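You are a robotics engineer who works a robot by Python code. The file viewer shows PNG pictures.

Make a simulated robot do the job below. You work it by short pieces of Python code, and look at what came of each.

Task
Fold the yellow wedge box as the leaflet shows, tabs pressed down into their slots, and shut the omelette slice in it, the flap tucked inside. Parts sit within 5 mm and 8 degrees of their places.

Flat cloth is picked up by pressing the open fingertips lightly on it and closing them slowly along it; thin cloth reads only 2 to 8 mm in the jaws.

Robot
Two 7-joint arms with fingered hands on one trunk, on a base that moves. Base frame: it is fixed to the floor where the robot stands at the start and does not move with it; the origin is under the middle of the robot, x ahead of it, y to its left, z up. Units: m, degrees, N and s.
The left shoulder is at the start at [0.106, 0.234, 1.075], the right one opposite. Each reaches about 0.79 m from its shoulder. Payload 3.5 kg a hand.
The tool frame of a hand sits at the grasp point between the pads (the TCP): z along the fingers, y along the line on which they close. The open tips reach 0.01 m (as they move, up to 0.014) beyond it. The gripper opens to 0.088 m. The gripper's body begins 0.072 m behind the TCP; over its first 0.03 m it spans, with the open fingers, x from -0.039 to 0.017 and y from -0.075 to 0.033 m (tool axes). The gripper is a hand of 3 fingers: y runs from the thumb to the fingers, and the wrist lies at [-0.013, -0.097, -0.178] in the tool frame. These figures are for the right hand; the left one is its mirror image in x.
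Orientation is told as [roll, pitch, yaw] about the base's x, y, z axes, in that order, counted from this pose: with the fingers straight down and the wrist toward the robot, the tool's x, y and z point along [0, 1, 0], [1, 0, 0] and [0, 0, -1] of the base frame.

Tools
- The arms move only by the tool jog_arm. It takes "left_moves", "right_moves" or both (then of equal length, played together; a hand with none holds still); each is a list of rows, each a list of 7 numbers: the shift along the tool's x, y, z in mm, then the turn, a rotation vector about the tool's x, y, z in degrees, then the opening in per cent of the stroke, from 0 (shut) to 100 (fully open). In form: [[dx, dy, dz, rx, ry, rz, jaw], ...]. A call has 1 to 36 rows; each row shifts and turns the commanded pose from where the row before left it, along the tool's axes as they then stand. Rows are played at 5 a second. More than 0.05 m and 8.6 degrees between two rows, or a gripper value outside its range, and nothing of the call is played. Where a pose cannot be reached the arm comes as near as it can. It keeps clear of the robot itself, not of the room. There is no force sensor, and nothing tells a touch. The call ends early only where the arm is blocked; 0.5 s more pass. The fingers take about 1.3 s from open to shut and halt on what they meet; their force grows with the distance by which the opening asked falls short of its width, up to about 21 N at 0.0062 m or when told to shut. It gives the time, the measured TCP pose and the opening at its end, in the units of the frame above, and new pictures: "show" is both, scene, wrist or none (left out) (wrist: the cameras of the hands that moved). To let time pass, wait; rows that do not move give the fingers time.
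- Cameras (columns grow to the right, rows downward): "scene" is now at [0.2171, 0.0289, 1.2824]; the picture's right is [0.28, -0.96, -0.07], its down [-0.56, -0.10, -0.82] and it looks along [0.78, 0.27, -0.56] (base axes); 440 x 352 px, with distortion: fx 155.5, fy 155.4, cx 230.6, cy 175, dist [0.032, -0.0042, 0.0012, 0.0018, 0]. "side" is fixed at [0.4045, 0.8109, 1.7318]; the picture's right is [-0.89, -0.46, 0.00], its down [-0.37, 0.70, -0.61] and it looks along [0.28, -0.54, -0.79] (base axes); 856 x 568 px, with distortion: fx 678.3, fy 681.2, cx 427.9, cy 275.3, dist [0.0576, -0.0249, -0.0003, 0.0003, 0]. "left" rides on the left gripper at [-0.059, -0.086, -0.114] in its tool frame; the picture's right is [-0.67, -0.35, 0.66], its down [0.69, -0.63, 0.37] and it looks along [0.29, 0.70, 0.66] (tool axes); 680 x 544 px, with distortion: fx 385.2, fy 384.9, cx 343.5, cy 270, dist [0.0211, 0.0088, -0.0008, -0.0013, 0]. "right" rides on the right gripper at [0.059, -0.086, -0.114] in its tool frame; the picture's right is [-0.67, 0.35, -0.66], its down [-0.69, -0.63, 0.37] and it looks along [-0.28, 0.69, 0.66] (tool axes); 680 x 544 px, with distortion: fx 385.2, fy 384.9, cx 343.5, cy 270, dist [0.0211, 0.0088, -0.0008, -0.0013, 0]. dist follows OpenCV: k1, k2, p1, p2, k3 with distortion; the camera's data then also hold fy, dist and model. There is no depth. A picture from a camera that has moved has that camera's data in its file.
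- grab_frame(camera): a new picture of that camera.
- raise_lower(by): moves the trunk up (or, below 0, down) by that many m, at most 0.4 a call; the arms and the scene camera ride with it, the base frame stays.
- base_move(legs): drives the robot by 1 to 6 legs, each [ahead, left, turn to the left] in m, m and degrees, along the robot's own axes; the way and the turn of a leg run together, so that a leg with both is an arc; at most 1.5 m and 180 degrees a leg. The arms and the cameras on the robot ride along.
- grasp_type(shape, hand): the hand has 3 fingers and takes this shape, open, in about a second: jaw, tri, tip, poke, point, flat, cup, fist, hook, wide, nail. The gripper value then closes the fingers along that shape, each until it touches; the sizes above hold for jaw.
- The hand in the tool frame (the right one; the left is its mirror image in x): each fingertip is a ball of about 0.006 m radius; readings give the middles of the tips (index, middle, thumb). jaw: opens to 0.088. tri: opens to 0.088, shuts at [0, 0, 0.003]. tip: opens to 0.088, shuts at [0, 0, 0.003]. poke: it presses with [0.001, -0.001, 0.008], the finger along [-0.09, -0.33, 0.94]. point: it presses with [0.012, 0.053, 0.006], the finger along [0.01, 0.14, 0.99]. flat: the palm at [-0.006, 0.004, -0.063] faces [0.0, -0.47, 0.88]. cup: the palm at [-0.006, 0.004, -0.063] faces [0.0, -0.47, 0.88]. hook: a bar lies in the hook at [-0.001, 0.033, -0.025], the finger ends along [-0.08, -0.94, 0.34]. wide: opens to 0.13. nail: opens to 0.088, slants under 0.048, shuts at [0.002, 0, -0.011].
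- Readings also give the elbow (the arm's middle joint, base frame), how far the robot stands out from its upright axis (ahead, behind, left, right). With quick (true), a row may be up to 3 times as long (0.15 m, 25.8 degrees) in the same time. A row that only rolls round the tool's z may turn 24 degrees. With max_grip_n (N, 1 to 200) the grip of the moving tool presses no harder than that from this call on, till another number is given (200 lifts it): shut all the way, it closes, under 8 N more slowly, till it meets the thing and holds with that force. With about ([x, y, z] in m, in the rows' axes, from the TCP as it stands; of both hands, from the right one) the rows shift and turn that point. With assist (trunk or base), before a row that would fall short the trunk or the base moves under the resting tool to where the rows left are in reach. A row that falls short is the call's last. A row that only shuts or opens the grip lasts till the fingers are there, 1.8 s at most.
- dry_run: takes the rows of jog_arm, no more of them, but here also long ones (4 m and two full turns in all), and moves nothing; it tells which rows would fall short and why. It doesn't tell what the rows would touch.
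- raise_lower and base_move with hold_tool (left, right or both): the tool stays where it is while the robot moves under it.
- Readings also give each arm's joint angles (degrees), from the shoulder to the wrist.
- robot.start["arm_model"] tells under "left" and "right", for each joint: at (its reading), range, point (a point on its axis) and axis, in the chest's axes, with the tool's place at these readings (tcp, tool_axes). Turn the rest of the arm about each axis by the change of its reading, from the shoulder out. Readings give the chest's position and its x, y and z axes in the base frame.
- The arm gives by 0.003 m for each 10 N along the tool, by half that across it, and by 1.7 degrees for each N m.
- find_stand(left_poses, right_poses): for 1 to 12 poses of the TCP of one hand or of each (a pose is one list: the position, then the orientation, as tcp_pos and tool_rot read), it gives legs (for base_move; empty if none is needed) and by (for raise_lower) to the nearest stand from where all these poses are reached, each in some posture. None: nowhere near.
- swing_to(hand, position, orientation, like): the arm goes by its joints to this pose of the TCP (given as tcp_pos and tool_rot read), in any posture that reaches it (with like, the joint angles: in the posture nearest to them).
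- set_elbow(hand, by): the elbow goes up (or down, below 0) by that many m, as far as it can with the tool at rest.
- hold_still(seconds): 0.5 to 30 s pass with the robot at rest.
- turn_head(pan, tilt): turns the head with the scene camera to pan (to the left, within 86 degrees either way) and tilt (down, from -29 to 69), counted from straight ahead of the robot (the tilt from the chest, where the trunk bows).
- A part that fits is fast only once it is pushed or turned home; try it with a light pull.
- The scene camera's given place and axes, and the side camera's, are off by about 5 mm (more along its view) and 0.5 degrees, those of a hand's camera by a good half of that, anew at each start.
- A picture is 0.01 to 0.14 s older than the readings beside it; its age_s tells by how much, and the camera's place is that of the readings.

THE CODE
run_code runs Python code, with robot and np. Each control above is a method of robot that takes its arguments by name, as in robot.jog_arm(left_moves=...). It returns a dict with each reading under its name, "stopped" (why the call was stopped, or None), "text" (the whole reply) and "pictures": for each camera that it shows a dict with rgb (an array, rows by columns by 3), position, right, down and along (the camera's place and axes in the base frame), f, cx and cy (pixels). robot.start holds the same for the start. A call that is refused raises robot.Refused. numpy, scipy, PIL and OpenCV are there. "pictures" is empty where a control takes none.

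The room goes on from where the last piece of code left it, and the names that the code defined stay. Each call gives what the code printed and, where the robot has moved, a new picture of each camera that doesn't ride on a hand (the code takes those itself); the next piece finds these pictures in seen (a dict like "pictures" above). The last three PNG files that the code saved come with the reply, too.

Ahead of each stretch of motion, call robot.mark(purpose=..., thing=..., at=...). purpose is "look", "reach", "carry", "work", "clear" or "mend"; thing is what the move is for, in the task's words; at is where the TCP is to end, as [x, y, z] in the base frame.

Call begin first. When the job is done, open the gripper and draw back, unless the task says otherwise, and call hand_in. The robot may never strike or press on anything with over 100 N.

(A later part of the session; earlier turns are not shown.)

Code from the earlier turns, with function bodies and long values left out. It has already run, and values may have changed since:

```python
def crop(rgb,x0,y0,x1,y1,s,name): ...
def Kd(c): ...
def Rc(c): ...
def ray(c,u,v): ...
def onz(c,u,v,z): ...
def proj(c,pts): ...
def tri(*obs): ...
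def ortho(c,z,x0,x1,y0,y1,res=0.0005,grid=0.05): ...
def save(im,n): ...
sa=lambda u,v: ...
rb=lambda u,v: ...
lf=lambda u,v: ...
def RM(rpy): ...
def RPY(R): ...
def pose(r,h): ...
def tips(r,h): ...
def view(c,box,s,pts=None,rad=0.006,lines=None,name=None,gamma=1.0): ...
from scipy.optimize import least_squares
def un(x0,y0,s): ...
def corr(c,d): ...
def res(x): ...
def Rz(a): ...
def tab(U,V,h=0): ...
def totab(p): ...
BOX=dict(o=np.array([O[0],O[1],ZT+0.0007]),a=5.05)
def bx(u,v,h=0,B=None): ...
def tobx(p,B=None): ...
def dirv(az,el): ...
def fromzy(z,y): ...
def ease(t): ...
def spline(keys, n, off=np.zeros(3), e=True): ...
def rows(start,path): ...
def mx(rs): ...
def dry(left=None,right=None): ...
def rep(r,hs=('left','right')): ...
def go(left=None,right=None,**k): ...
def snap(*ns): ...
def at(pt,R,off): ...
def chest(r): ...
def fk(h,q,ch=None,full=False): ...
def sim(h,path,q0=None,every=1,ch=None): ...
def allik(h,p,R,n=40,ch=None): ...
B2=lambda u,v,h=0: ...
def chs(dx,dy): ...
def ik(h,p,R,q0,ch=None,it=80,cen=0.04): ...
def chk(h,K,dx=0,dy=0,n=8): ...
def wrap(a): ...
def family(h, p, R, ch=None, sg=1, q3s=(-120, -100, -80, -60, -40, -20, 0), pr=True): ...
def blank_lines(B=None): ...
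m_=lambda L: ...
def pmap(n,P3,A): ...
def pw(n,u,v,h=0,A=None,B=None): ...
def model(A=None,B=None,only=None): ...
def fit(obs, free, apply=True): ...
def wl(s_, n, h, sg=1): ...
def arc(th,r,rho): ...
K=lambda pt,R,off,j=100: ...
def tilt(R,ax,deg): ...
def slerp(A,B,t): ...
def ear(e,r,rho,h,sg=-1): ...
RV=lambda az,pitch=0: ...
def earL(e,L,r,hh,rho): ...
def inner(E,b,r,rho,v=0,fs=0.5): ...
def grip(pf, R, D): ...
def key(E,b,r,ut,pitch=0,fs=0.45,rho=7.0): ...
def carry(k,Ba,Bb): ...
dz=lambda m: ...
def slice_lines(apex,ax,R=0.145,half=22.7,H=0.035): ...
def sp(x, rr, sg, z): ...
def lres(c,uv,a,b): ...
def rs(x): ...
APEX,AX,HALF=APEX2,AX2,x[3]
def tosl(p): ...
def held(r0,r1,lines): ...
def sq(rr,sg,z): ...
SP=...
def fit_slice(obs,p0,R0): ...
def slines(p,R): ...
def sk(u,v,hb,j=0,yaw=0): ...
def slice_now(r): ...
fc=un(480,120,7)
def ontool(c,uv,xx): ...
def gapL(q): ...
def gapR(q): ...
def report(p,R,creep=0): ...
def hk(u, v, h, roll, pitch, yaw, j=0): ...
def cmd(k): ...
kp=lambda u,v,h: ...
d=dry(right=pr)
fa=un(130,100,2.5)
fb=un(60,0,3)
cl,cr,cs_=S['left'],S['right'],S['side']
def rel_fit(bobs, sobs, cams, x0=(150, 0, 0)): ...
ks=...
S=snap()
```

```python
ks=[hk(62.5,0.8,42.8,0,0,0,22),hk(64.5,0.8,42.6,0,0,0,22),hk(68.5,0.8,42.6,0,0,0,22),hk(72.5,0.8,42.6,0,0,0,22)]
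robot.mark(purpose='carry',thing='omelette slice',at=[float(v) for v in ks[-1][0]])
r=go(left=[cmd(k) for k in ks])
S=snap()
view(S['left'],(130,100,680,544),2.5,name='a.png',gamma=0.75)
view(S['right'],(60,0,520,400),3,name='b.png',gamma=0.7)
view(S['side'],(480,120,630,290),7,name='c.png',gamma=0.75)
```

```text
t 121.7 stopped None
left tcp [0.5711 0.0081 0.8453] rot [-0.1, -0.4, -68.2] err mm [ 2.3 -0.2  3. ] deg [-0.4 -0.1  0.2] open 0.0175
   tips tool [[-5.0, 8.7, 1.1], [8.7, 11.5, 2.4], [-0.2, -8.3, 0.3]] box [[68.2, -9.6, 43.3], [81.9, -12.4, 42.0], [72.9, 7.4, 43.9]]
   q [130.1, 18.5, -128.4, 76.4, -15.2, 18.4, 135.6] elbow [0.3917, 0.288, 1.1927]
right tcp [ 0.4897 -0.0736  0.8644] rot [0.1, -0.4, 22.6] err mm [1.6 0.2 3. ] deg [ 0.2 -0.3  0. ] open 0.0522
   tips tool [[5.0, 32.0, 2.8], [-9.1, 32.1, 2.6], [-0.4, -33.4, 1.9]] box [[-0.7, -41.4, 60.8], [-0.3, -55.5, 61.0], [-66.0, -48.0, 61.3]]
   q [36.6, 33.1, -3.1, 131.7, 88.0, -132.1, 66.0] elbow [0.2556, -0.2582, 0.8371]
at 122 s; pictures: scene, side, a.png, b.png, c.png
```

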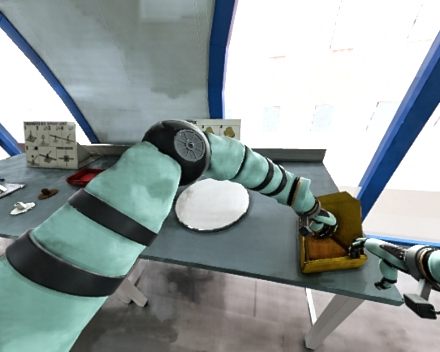

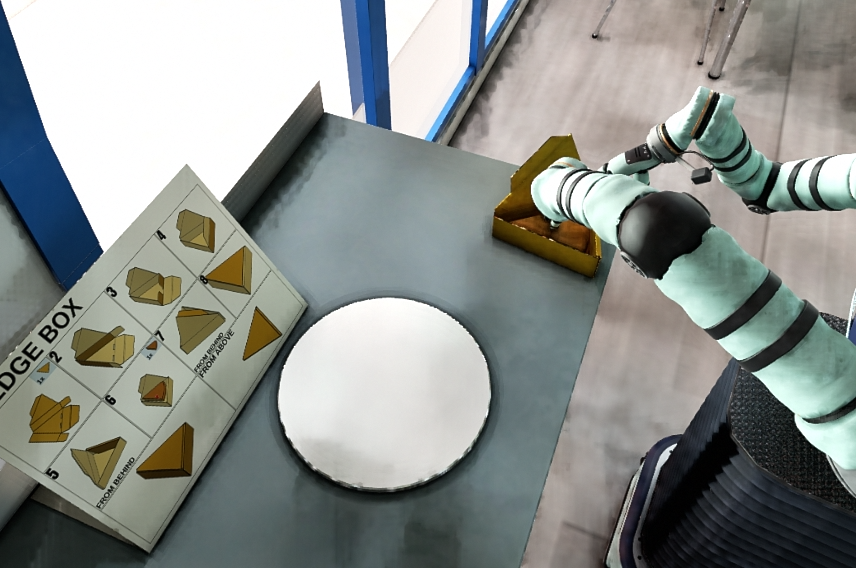

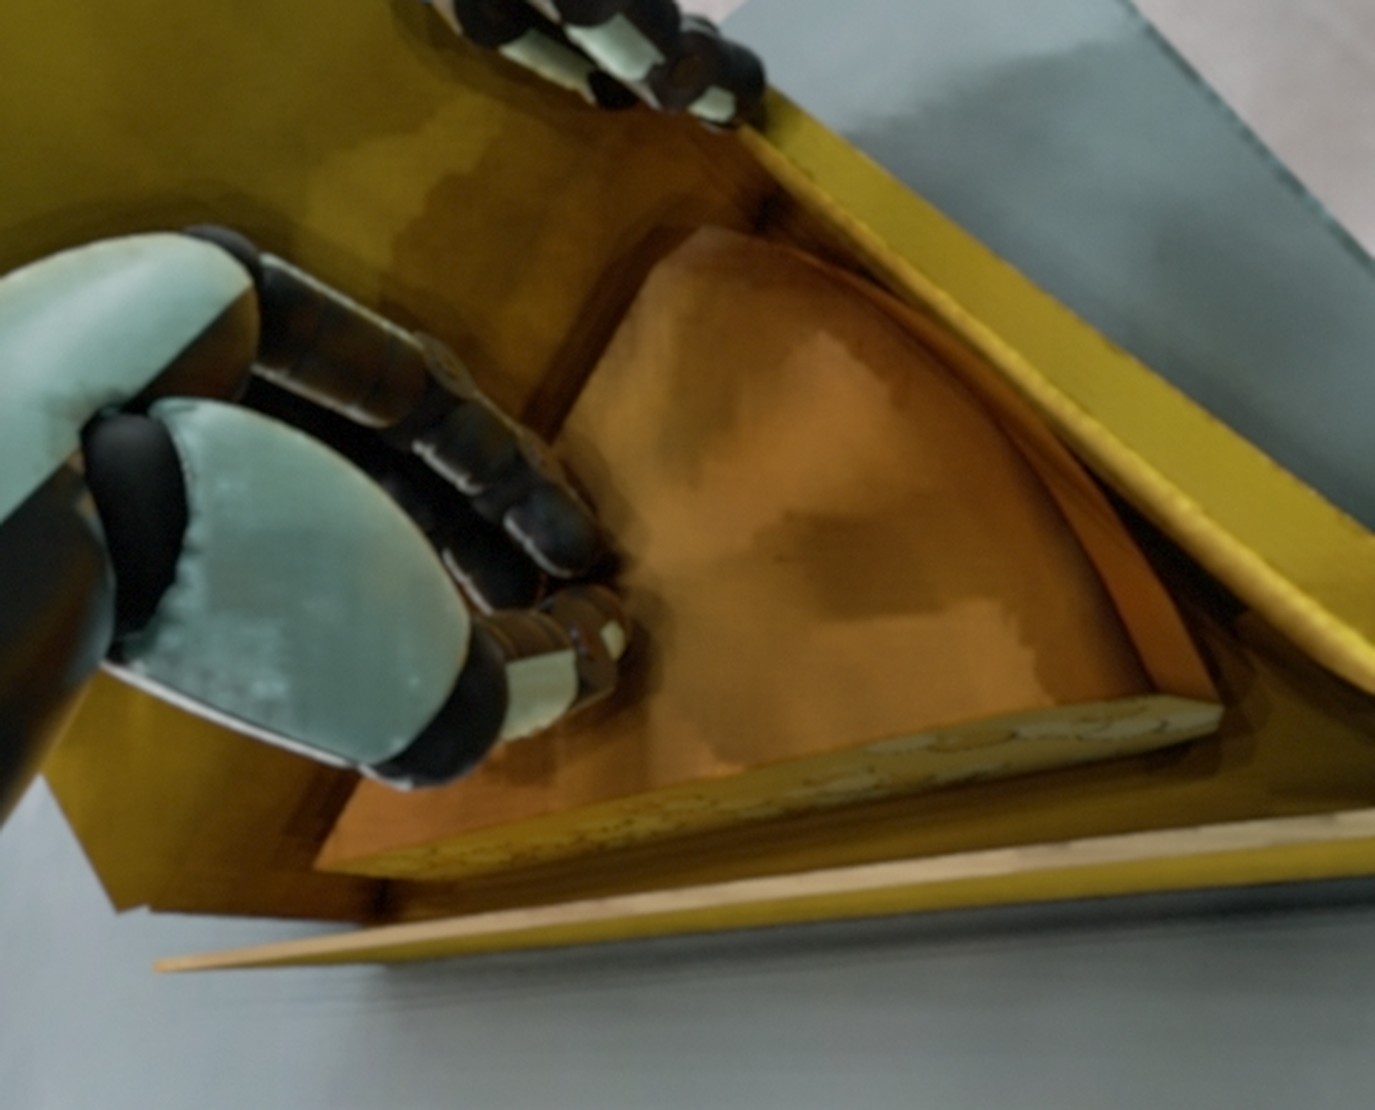

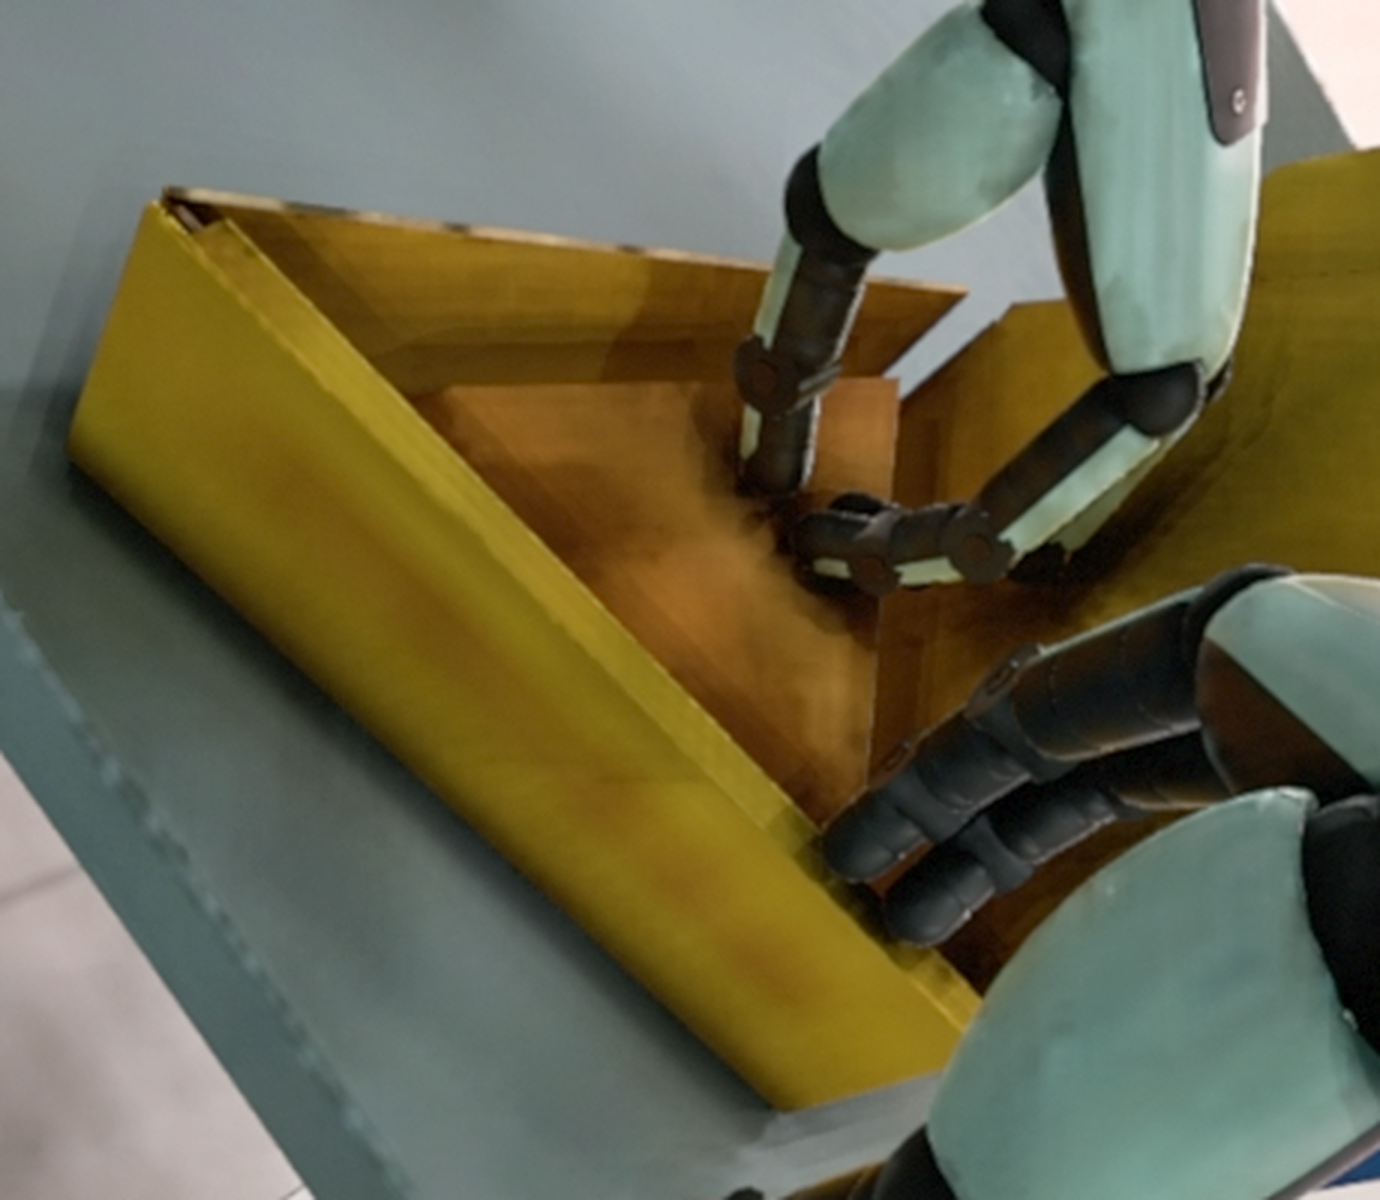

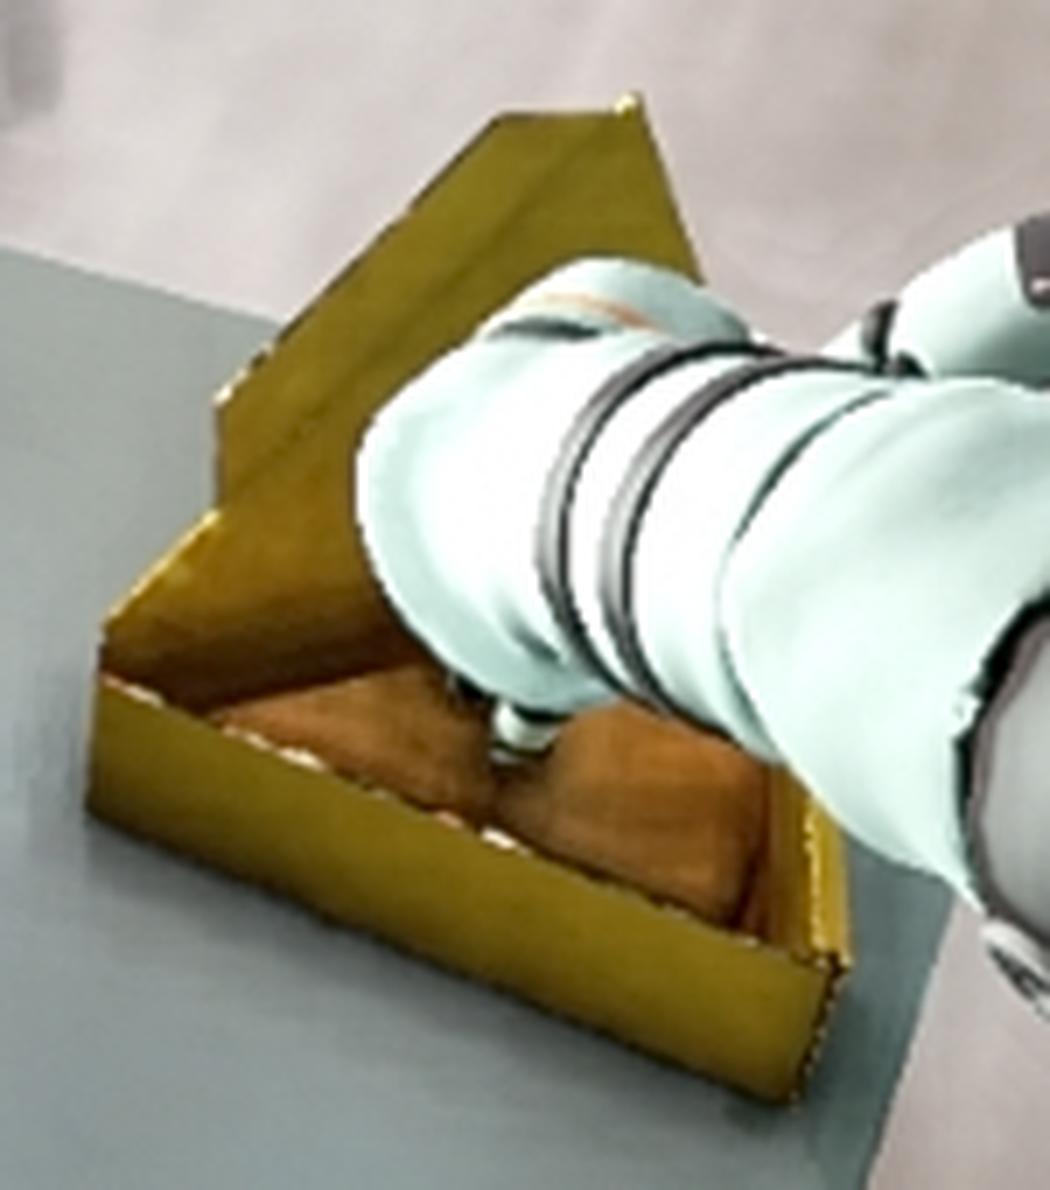

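```python
def hpts(yi,ym,yt):
    o=np.clip((ym-35)/15,0,1)
    return dict(mPIP=(14,ym+20-8*o,-38),mDIP=(14,ym+11.5-3*o,-12),mtip=(12,ym+6.3,6),iDIP=(0,yi+5,-13),itip=(-2,yi+6,5),tnail=(4,-yt-8.2,4),tIP=(6,-yt-9.5,-22))
def rep2(k,yi,ym,yt,ap,av=1.4):
    p,R=k[:2]; s=[]
    for n,v in hpts(yi,ym,yt).items():
        q=tobx(p+R@np.array(v)/1000); s.append('%s %.1f@%.0f'%(n,(gapL if n[0]=='t' else gapR)(q),q[2]))
    t=[]
    for n,v,sg in(('i',(-4.8,yi,3),-1),('m',(9.3,ym,3.6),-1),('t',(0,-yt,2.5),1)):
        q=tobx(p+R@np.array(v)/1000); t.append('%s off %.1f deep %.1f'%(n,(sg*(q[1]-av)-(ap-q[0])*np.tan(np.radians(HALF)))*np.cos(np.radians(HALF)),38.3-q[2]))
    print(' | '.join(s),'\n     ',' | '.join(t))
for pitch,yaw,roll,u in[(-12,4,0,62),(-18,4,0,62),(-18,8,0,62),(-18,0,0,62),(-18,4,2,68),(-18,4,2,75)]:
    print('pitch',pitch,'yaw',yaw,'roll',roll,'u',u); w=(145-u)*0.413
    y0=w+9.5
    rep2(hk(u,1.4,34.5,roll,pitch,yaw),y0,y0,y0,145.1)
    rep2(hk(u+11,0.5,34.5,roll,pitch,yaw),w+7,w+2,w+4.5,156.1,0.5)
```

```text
pitch -12 yaw 4 roll 0 u 62
mPIP -7.6@75 | mDIP -4.2@49 | mtip -1.6@31 | iDIP 5.0@47 | itip 3.4@29 | tnail -0.8@31 | tIP -0.3@57 
      i off 8.5 deep 7.7 | m off 12.9 deep 5.4 | t off 7.7 deep 6.2
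mPIP -9.6@75 | mDIP -3.9@49 | mtip 0.1@31 | iDIP 2.0@47 | itip 0.5@29 | tnail -0.0@31 | tIP 0.5@57 
      i off 6.1 deep 7.7 | m off 5.8 deep 5.4 | t off 3.2 deep 6.2
pitch -18 yaw 4 roll 0 u 62
mPIP -6.2@75 | mDIP -3.7@50 | mtip -1.7@33 | iDIP 5.4@47 | itip 3.2@29 | tnail -0.9@32 | tIP 0.8@57 
      i off 8.7 deep 8.1 | m off 13.0 deep 4.3 | t off 7.8 deep 6.2
mPIP -8.2@75 | mDIP -3.3@50 | mtip 0.1@33 | iDIP 2.5@47 | itip 0.3@29 | tnail -0.2@32 | tIP 1.6@57 
      i off 6.3 deep 8.1 | m off 5.8 deep 4.3 | t off 3.3 deep 6.2
pitch -18 yaw 8 roll 0 u 62
mPIP -7.3@75 | mDIP -4.2@50 | mtip -1.9@33 | iDIP 4.1@47 | itip 2.1@29 | tnail 0.6@32 | tIP 2.7@57 
      i off 9.8 deep 8.1 | m off 13.2 deep 4.3 | t off 6.4 deep 6.2
mPIP -9.3@75 | mDIP -3.7@50 | mtip 0.0@33 | iDIP 1.2@47 | itip -0.7@29 | tnail 1.2@32 | tIP 3.3@57 
      i off 7.3 deep 8.1 | m off 5.9 deep 4.3 | t off 2.1 deep 6.2
pitch -18 yaw 0 roll 0 u 62
mPIP -4.7@75 | mDIP -2.9@50 | mtip -1.2@33 | iDIP 7.0@47 | itip 4.6@29 | tnail -2.2@32 | tIP -0.9@57 
      i off 7.3 deep 8.1 | m off 12.5 deep 4.3 | t off 9.0 deep 6.2
mPIP -6.8@75 | mDIP -2.7@50 | mtip 0.3@33 | iDIP 4.0@47 | itip 1.6@29 | tnail -1.3@32 | tIP 0.0@57 
      i off 5.0 deep 8.1 | m off 5.6 deep 4.3 | t off 4.4 deep 6.2
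pitch -18 yaw 4 roll 2 u 68
mPIP -6.0@77 | mDIP -3.6@52 | mtip -1.8@34 | iDIP 5.9@48 | itip 3.2@31 | tnail -1.3@30 | tIP -0.4@56 
      i off 8.5 deep 6.8 | m off 12.8 deep 3.0 | t off 8.0 deep 7.5
mPIP -7.5@77 | mDIP -3.1@52 | mtip -0.1@34 | iDIP 3.0@48 | itip 0.2@31 | tnail -0.5@30 | tIP 0.4@56 
      i off 6.2 deep 6.8 | m off 5.8 deep 3.2 | t off 3.5 deep 7.4
pitch -18 yaw 4 roll 2 u 75
mPIP -7.6@77 | mDIP -4.3@52 | mtip -1.9@34 | iDIP 5.8@48 | itip 3.0@31 | tnail -1.6@30 | tIP -0.6@56 
      i off 8.5 deep 6.9 | m off 12.8 deep 3.1 | t off 8.1 deep 7.5
mPIP -7.6@77 | mDIP -3.3@52 | mtip -0.2@34 | iDIP 2.8@48 | itip 0.1@31 | tnail -0.8@31 | tIP 0.2@56 
      i off 6.1 deep 6.9 | m off 5.7 deep 3.3 | t off 3.6 deep 7.3
at 122 s; pictures: none, as the robot has not moved
```

```python
bias=np.array([0.0011,0.0004,0.0013])
ks=[hk(71,1.2,48,0.3,-3,0.2,35),hk(68,1.6,50,0.7,-7.5,0.5,55),hk(64.5,2,50,1.2,-12,0.8,73),hk(62.3,2.2,49,1.5,-15,1,85),hk(62,2.2,44,1.5,-15,1,85),hk(62,2.2,37.5,1.5,-15,1,85),hk(62,2.2,33.2,1.5,-15,1,85)]
ks+=[hk(62,2.2,33.2,1.5,-15,1,0)]
sl=[hk(64.5,2,33.6,1.5,-15,1,0),hk(69,1.5,33.8,1.5,-15,1,0),hk(73.5,1,33.8,1.5,-15,1,0)]
d=dry(left=[cmd(k) for k in ks+sl]); assert 'every row' in d['text']
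robot.mark(purpose='mend',thing='omelette slice (slide it to its place)',at=[float(v) for v in sl[-1][0]])
r=go(left=[cmd(k) for k in ks],max_grip_n=10)
S=snap()
view(S['left'],(130,100,680,544),2.5,name='a.png',gamma=0.75)
view(S['right'],(60,0,520,400),3,name='b.png',gamma=0.7)
```

```text
{'left_moves': (11, (np.float64(6.5), np.float64(4.5)))}
left hand would fall short: row 5, 6, 7 (row 5: the arm would meet the robot's body; short by 0.003 m and 0.0 degrees; another posture of the arm reaches the last pose; with assist the robot looks for a place from which the rows are in reach)
left fingertips at the last pose, as now bent (base frame): [[0.57, -0.001, 0.831], [0.583, 0.002, 0.835], [0.566, 0.016, 0.834]]
Traceback (most recent call last):
  File "code97", line 5, in <module>
    d=dry(left=[cmd(k) for k in ks+sl]); assert 'every row' in d['text']
                                                ^^^^^^^^^^^^^^^^^^^^^^^^
AssertionError
at 122 s; pictures: scene, side
```

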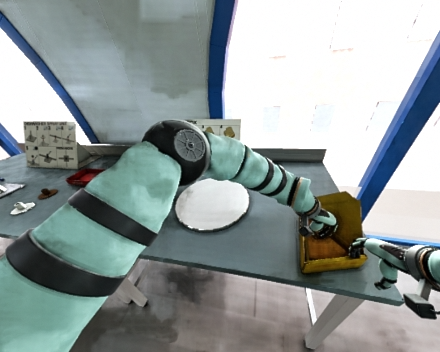

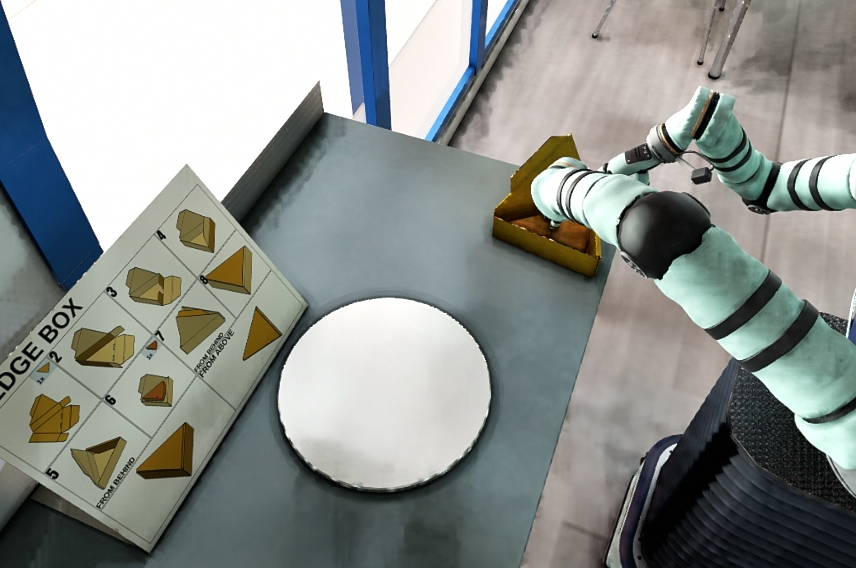

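```python
PT=-10
ks=[hk(71,1.2,48,0.3,-2,0.2,35),hk(68.5,1.6,50,0.7,-5,0.5,55),hk(65.5,2,50,1.2,-8,0.8,72),hk(64.2,2.2,49,1.5,PT,1,83),hk(64,2.2,44,1.5,PT,1,83),hk(64,2.2,37.5,1.5,PT,1,83),hk(64,2.2,33.5,1.5,PT,1,83)]
ks+=[hk(64,2.2,33.5,1.5,PT,1,0)]
sl=[hk(66.5,2,34,1.5,PT-1,1,0),hk(71,1.5,34.2,1.5,PT-3,1,0),hk(75.5,1,34.2,1.5,PT-4,1,0)]
rep2(ks[-1],42.6,42.6,42.6,145.1); rep2(sl[-1],40.5,35.5,38,156.1,0.5)
d=dry(left=[cmd(k) for k in ks+sl]); assert 'every row' in d['text']
robot.mark(purpose='mend',thing='omelette slice (slide it to its place)',at=[float(v) for v in sl[-1][0]])
r=go(left=[cmd(k) for k in ks],max_grip_n=10)
S=snap()
view(S['left'],(130,100,680,544),2.5,name='a.png',gamma=0.75)
view(S['right'],(60,0,520,400),3,name='b.png',gamma=0.7)
```

```text
mPIP -5.8@75 | mDIP -2.8@49 | mtip -0.3@31 | iDIP 7.3@48 | itip 5.5@29 | tnail -2.2@29 | tIP -2.9@55 
      i off 6.4 deep 7.5 | m off 11.5 deep 5.6 | t off 9.0 deep 8.4
mPIP -7.4@76 | mDIP -2.9@50 | mtip 0.4@32 | iDIP 3.8@48 | itip 1.5@30 | tnail -1.7@30 | tIP -1.7@56 
      i off 5.0 deep 7.1 | m off 5.4 deep 4.4 | t off 4.8 deep 7.5
{'left_moves': (11, (np.float64(6.5), np.float64(3.1)))}
every row is in reach
left fingertips at the last pose, as now bent (base frame): [[0.572, 0.0, 0.832], [0.585, 0.003, 0.835], [0.568, 0.017, 0.834]]
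t 124.0 stopped None
left tcp [0.5607 0.0061 0.8356] rot [10.1, -2.0, -67.6] err mm [ 0.3 -1.1  2.4] deg [-0.4 -0.3  0.1] open 0.0725
   tips tool [[-3.8, 42.4, 2.4], [8.0, 37.0, 3.1], [0.1, -39.6, 3.5]] box [[60.0, -41.5, 33.1], [71.7, -35.9, 34.2], [62.9, 40.5, 29.8]]
   q [137.2, 13.2, -135.8, 85.2, -10.3, 0.5, 143.4] elbow [0.3726, 0.2568, 1.213]
right tcp [ 0.4886 -0.073   0.8636] rot [0.1, -0.3, 22.6] err mm [0.5 0.8 2.2] deg [ 0.2 -0.2  0. ] open 0.0519
   tips tool [[5.0, 32.0, 2.8], [-9.1, 32.1, 2.6], [-0.4, -33.4, 1.9]] box [[-1.5, -40.4, 60.0], [-1.1, -54.5, 60.2], [-66.8, -47.0, 60.5]]
   q [36.7, 33.0, -3.2, 131.6, 88.0, -132.1, 66.1] elbow [0.2556, -0.2582, 0.8371]
at 124 s; pictures: scene, side, a.png, b.png
```

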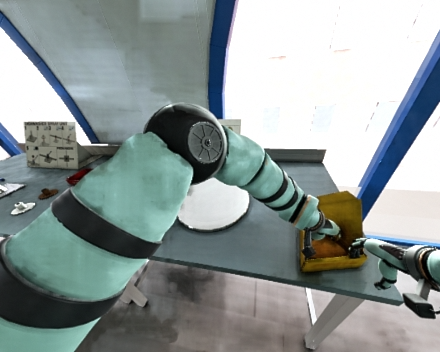

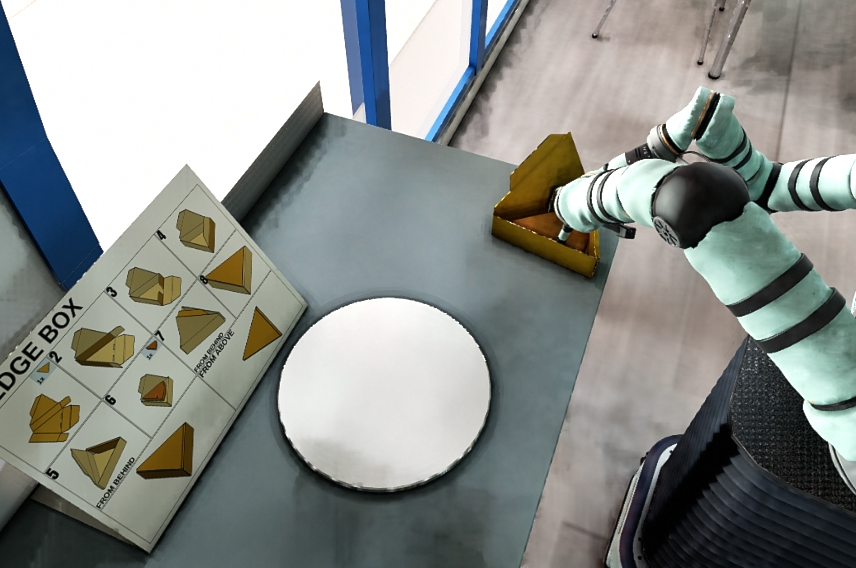

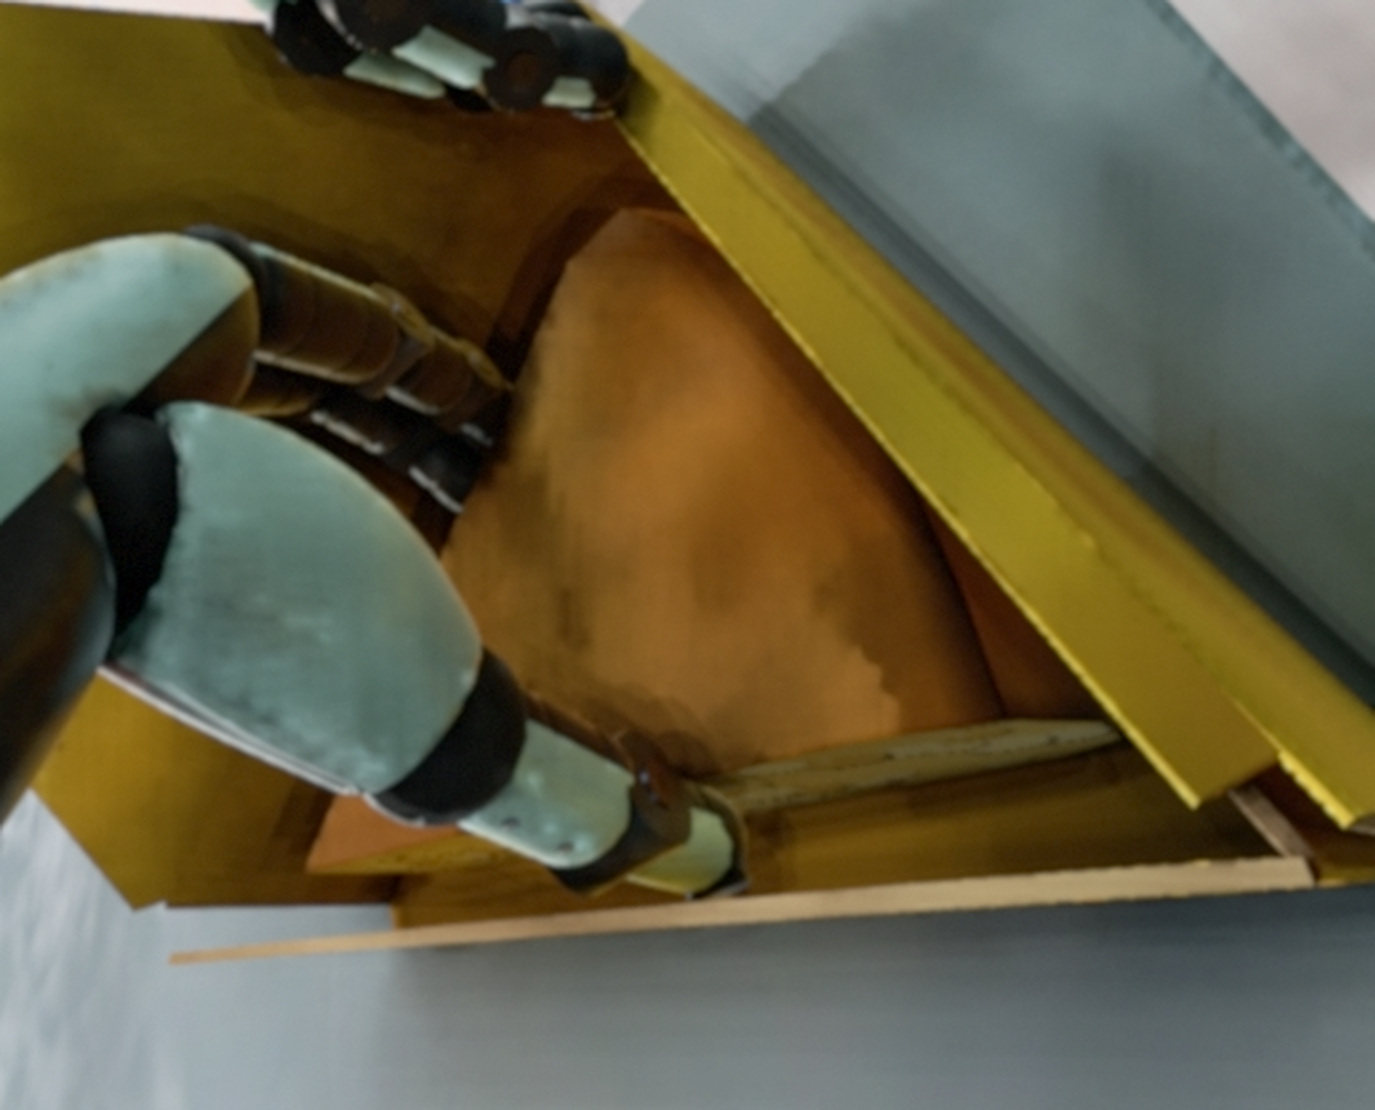

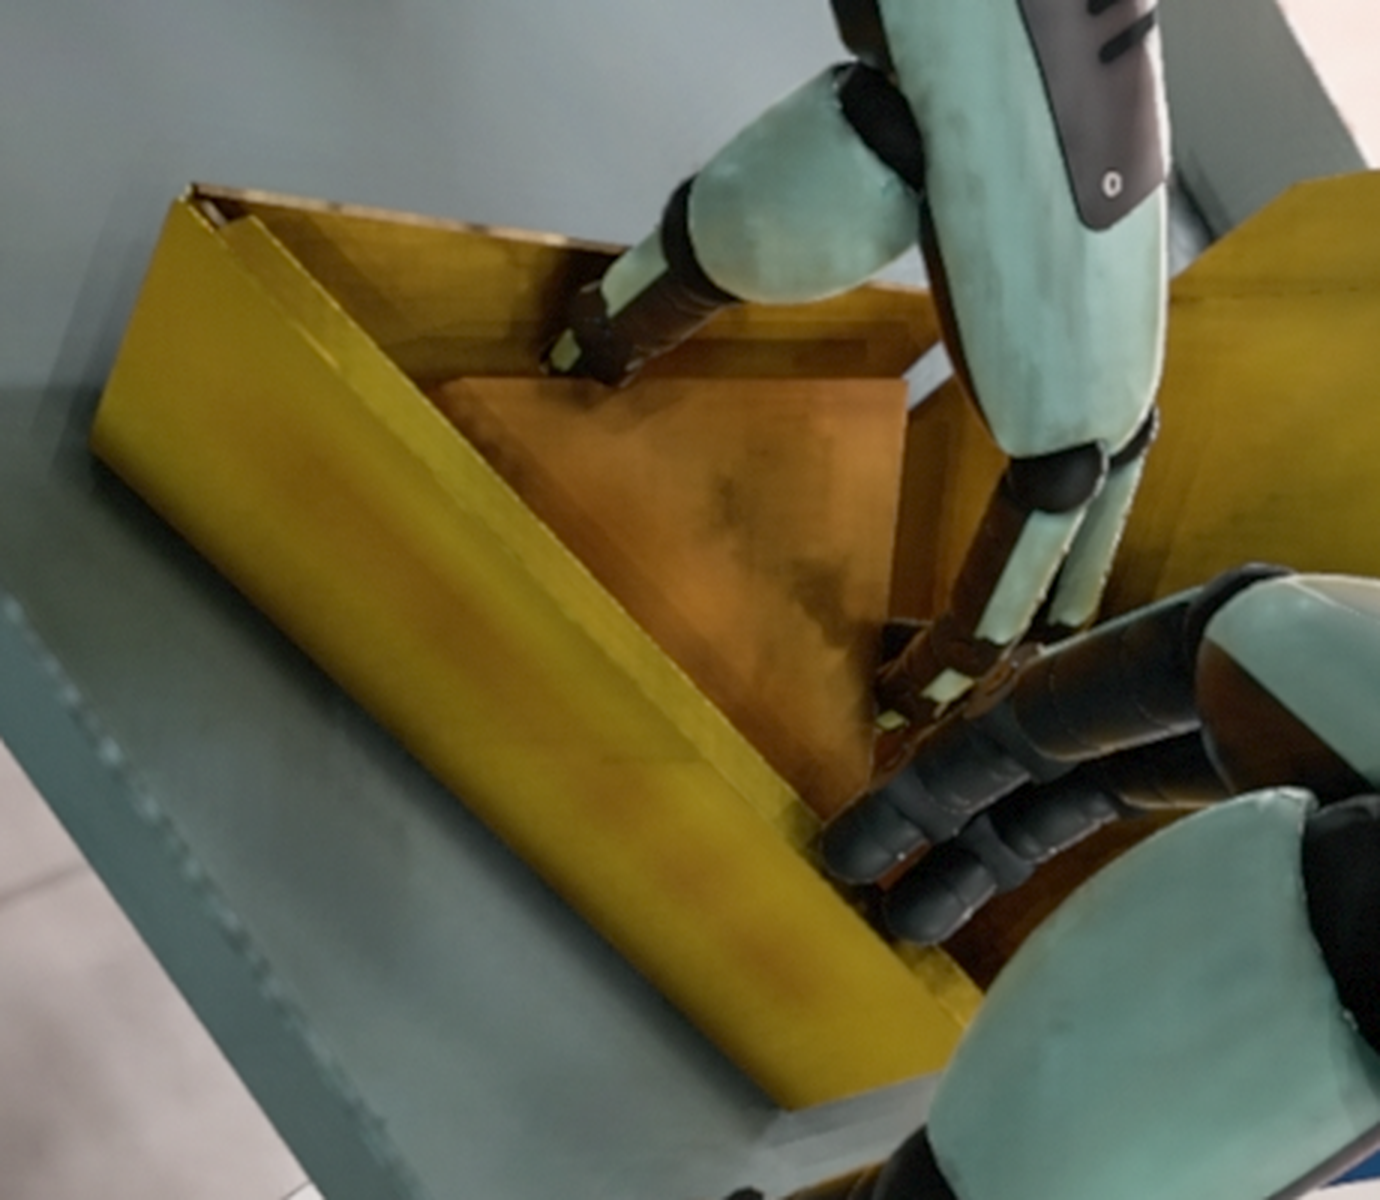

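```python
sl=[hk(66.5,1.8,33.8,1.5,PT-1,0.5,0),hk(71,1.0,34,1.5,PT-3,0,0),hk(75.5,0.2,34,1.5,PT-4,0,0)]
r=go(left=[cmd(k) for k in sl])
S=snap()
view(S['left'],(130,100,680,544),2.5,name='a.png',gamma=0.75)
view(S['right'],(60,0,520,400),3,name='b.png',gamma=0.7)
view(S['side'],(480,120,630,290),7,name='c.png',gamma=0.75)
```

```text
t 125.6 stopped None
left tcp [0.5708 0.0087 0.8358] rot [14.0, -1.8, -69.1] err mm [-1.  -0.9  2.1] deg [-0.3 -0.1 -0.3] open 0.0673
   tips tool [[-4.6, 41.3, 2.3], [8.4, 37.1, 3.3], [-1.7, -37.2, 3.1]] box [[68.7, -41.6, 32.8], [81.6, -37.5, 34.8], [72.6, 36.8, 30.2]]
   q [137.9, 11.7, -137.7, 84.7, -10.5, -1.5, 142.7] elbow [0.3684, 0.2466, 1.2115]
right tcp [ 0.4883 -0.0731  0.8639] rot [0.1, -0.4, 22.7] err mm [0.2 0.7 2.5] deg [ 0.2 -0.3  0.1] open 0.0522
   tips tool [[4.5, 33.0, 3.0], [-8.6, 33.0, 3.2], [-0.4, -33.4, 1.9]] box [[-0.8, -40.8, 60.1], [-0.5, -53.9, 59.9], [-67.1, -47.1, 60.8]]
   q [36.7, 33.0, -3.2, 131.6, 88.0, -132.1, 66.1] elbow [0.2556, -0.2582, 0.8371]
at 126 s; pictures: scene, side, a.png, b.png, c.png
```

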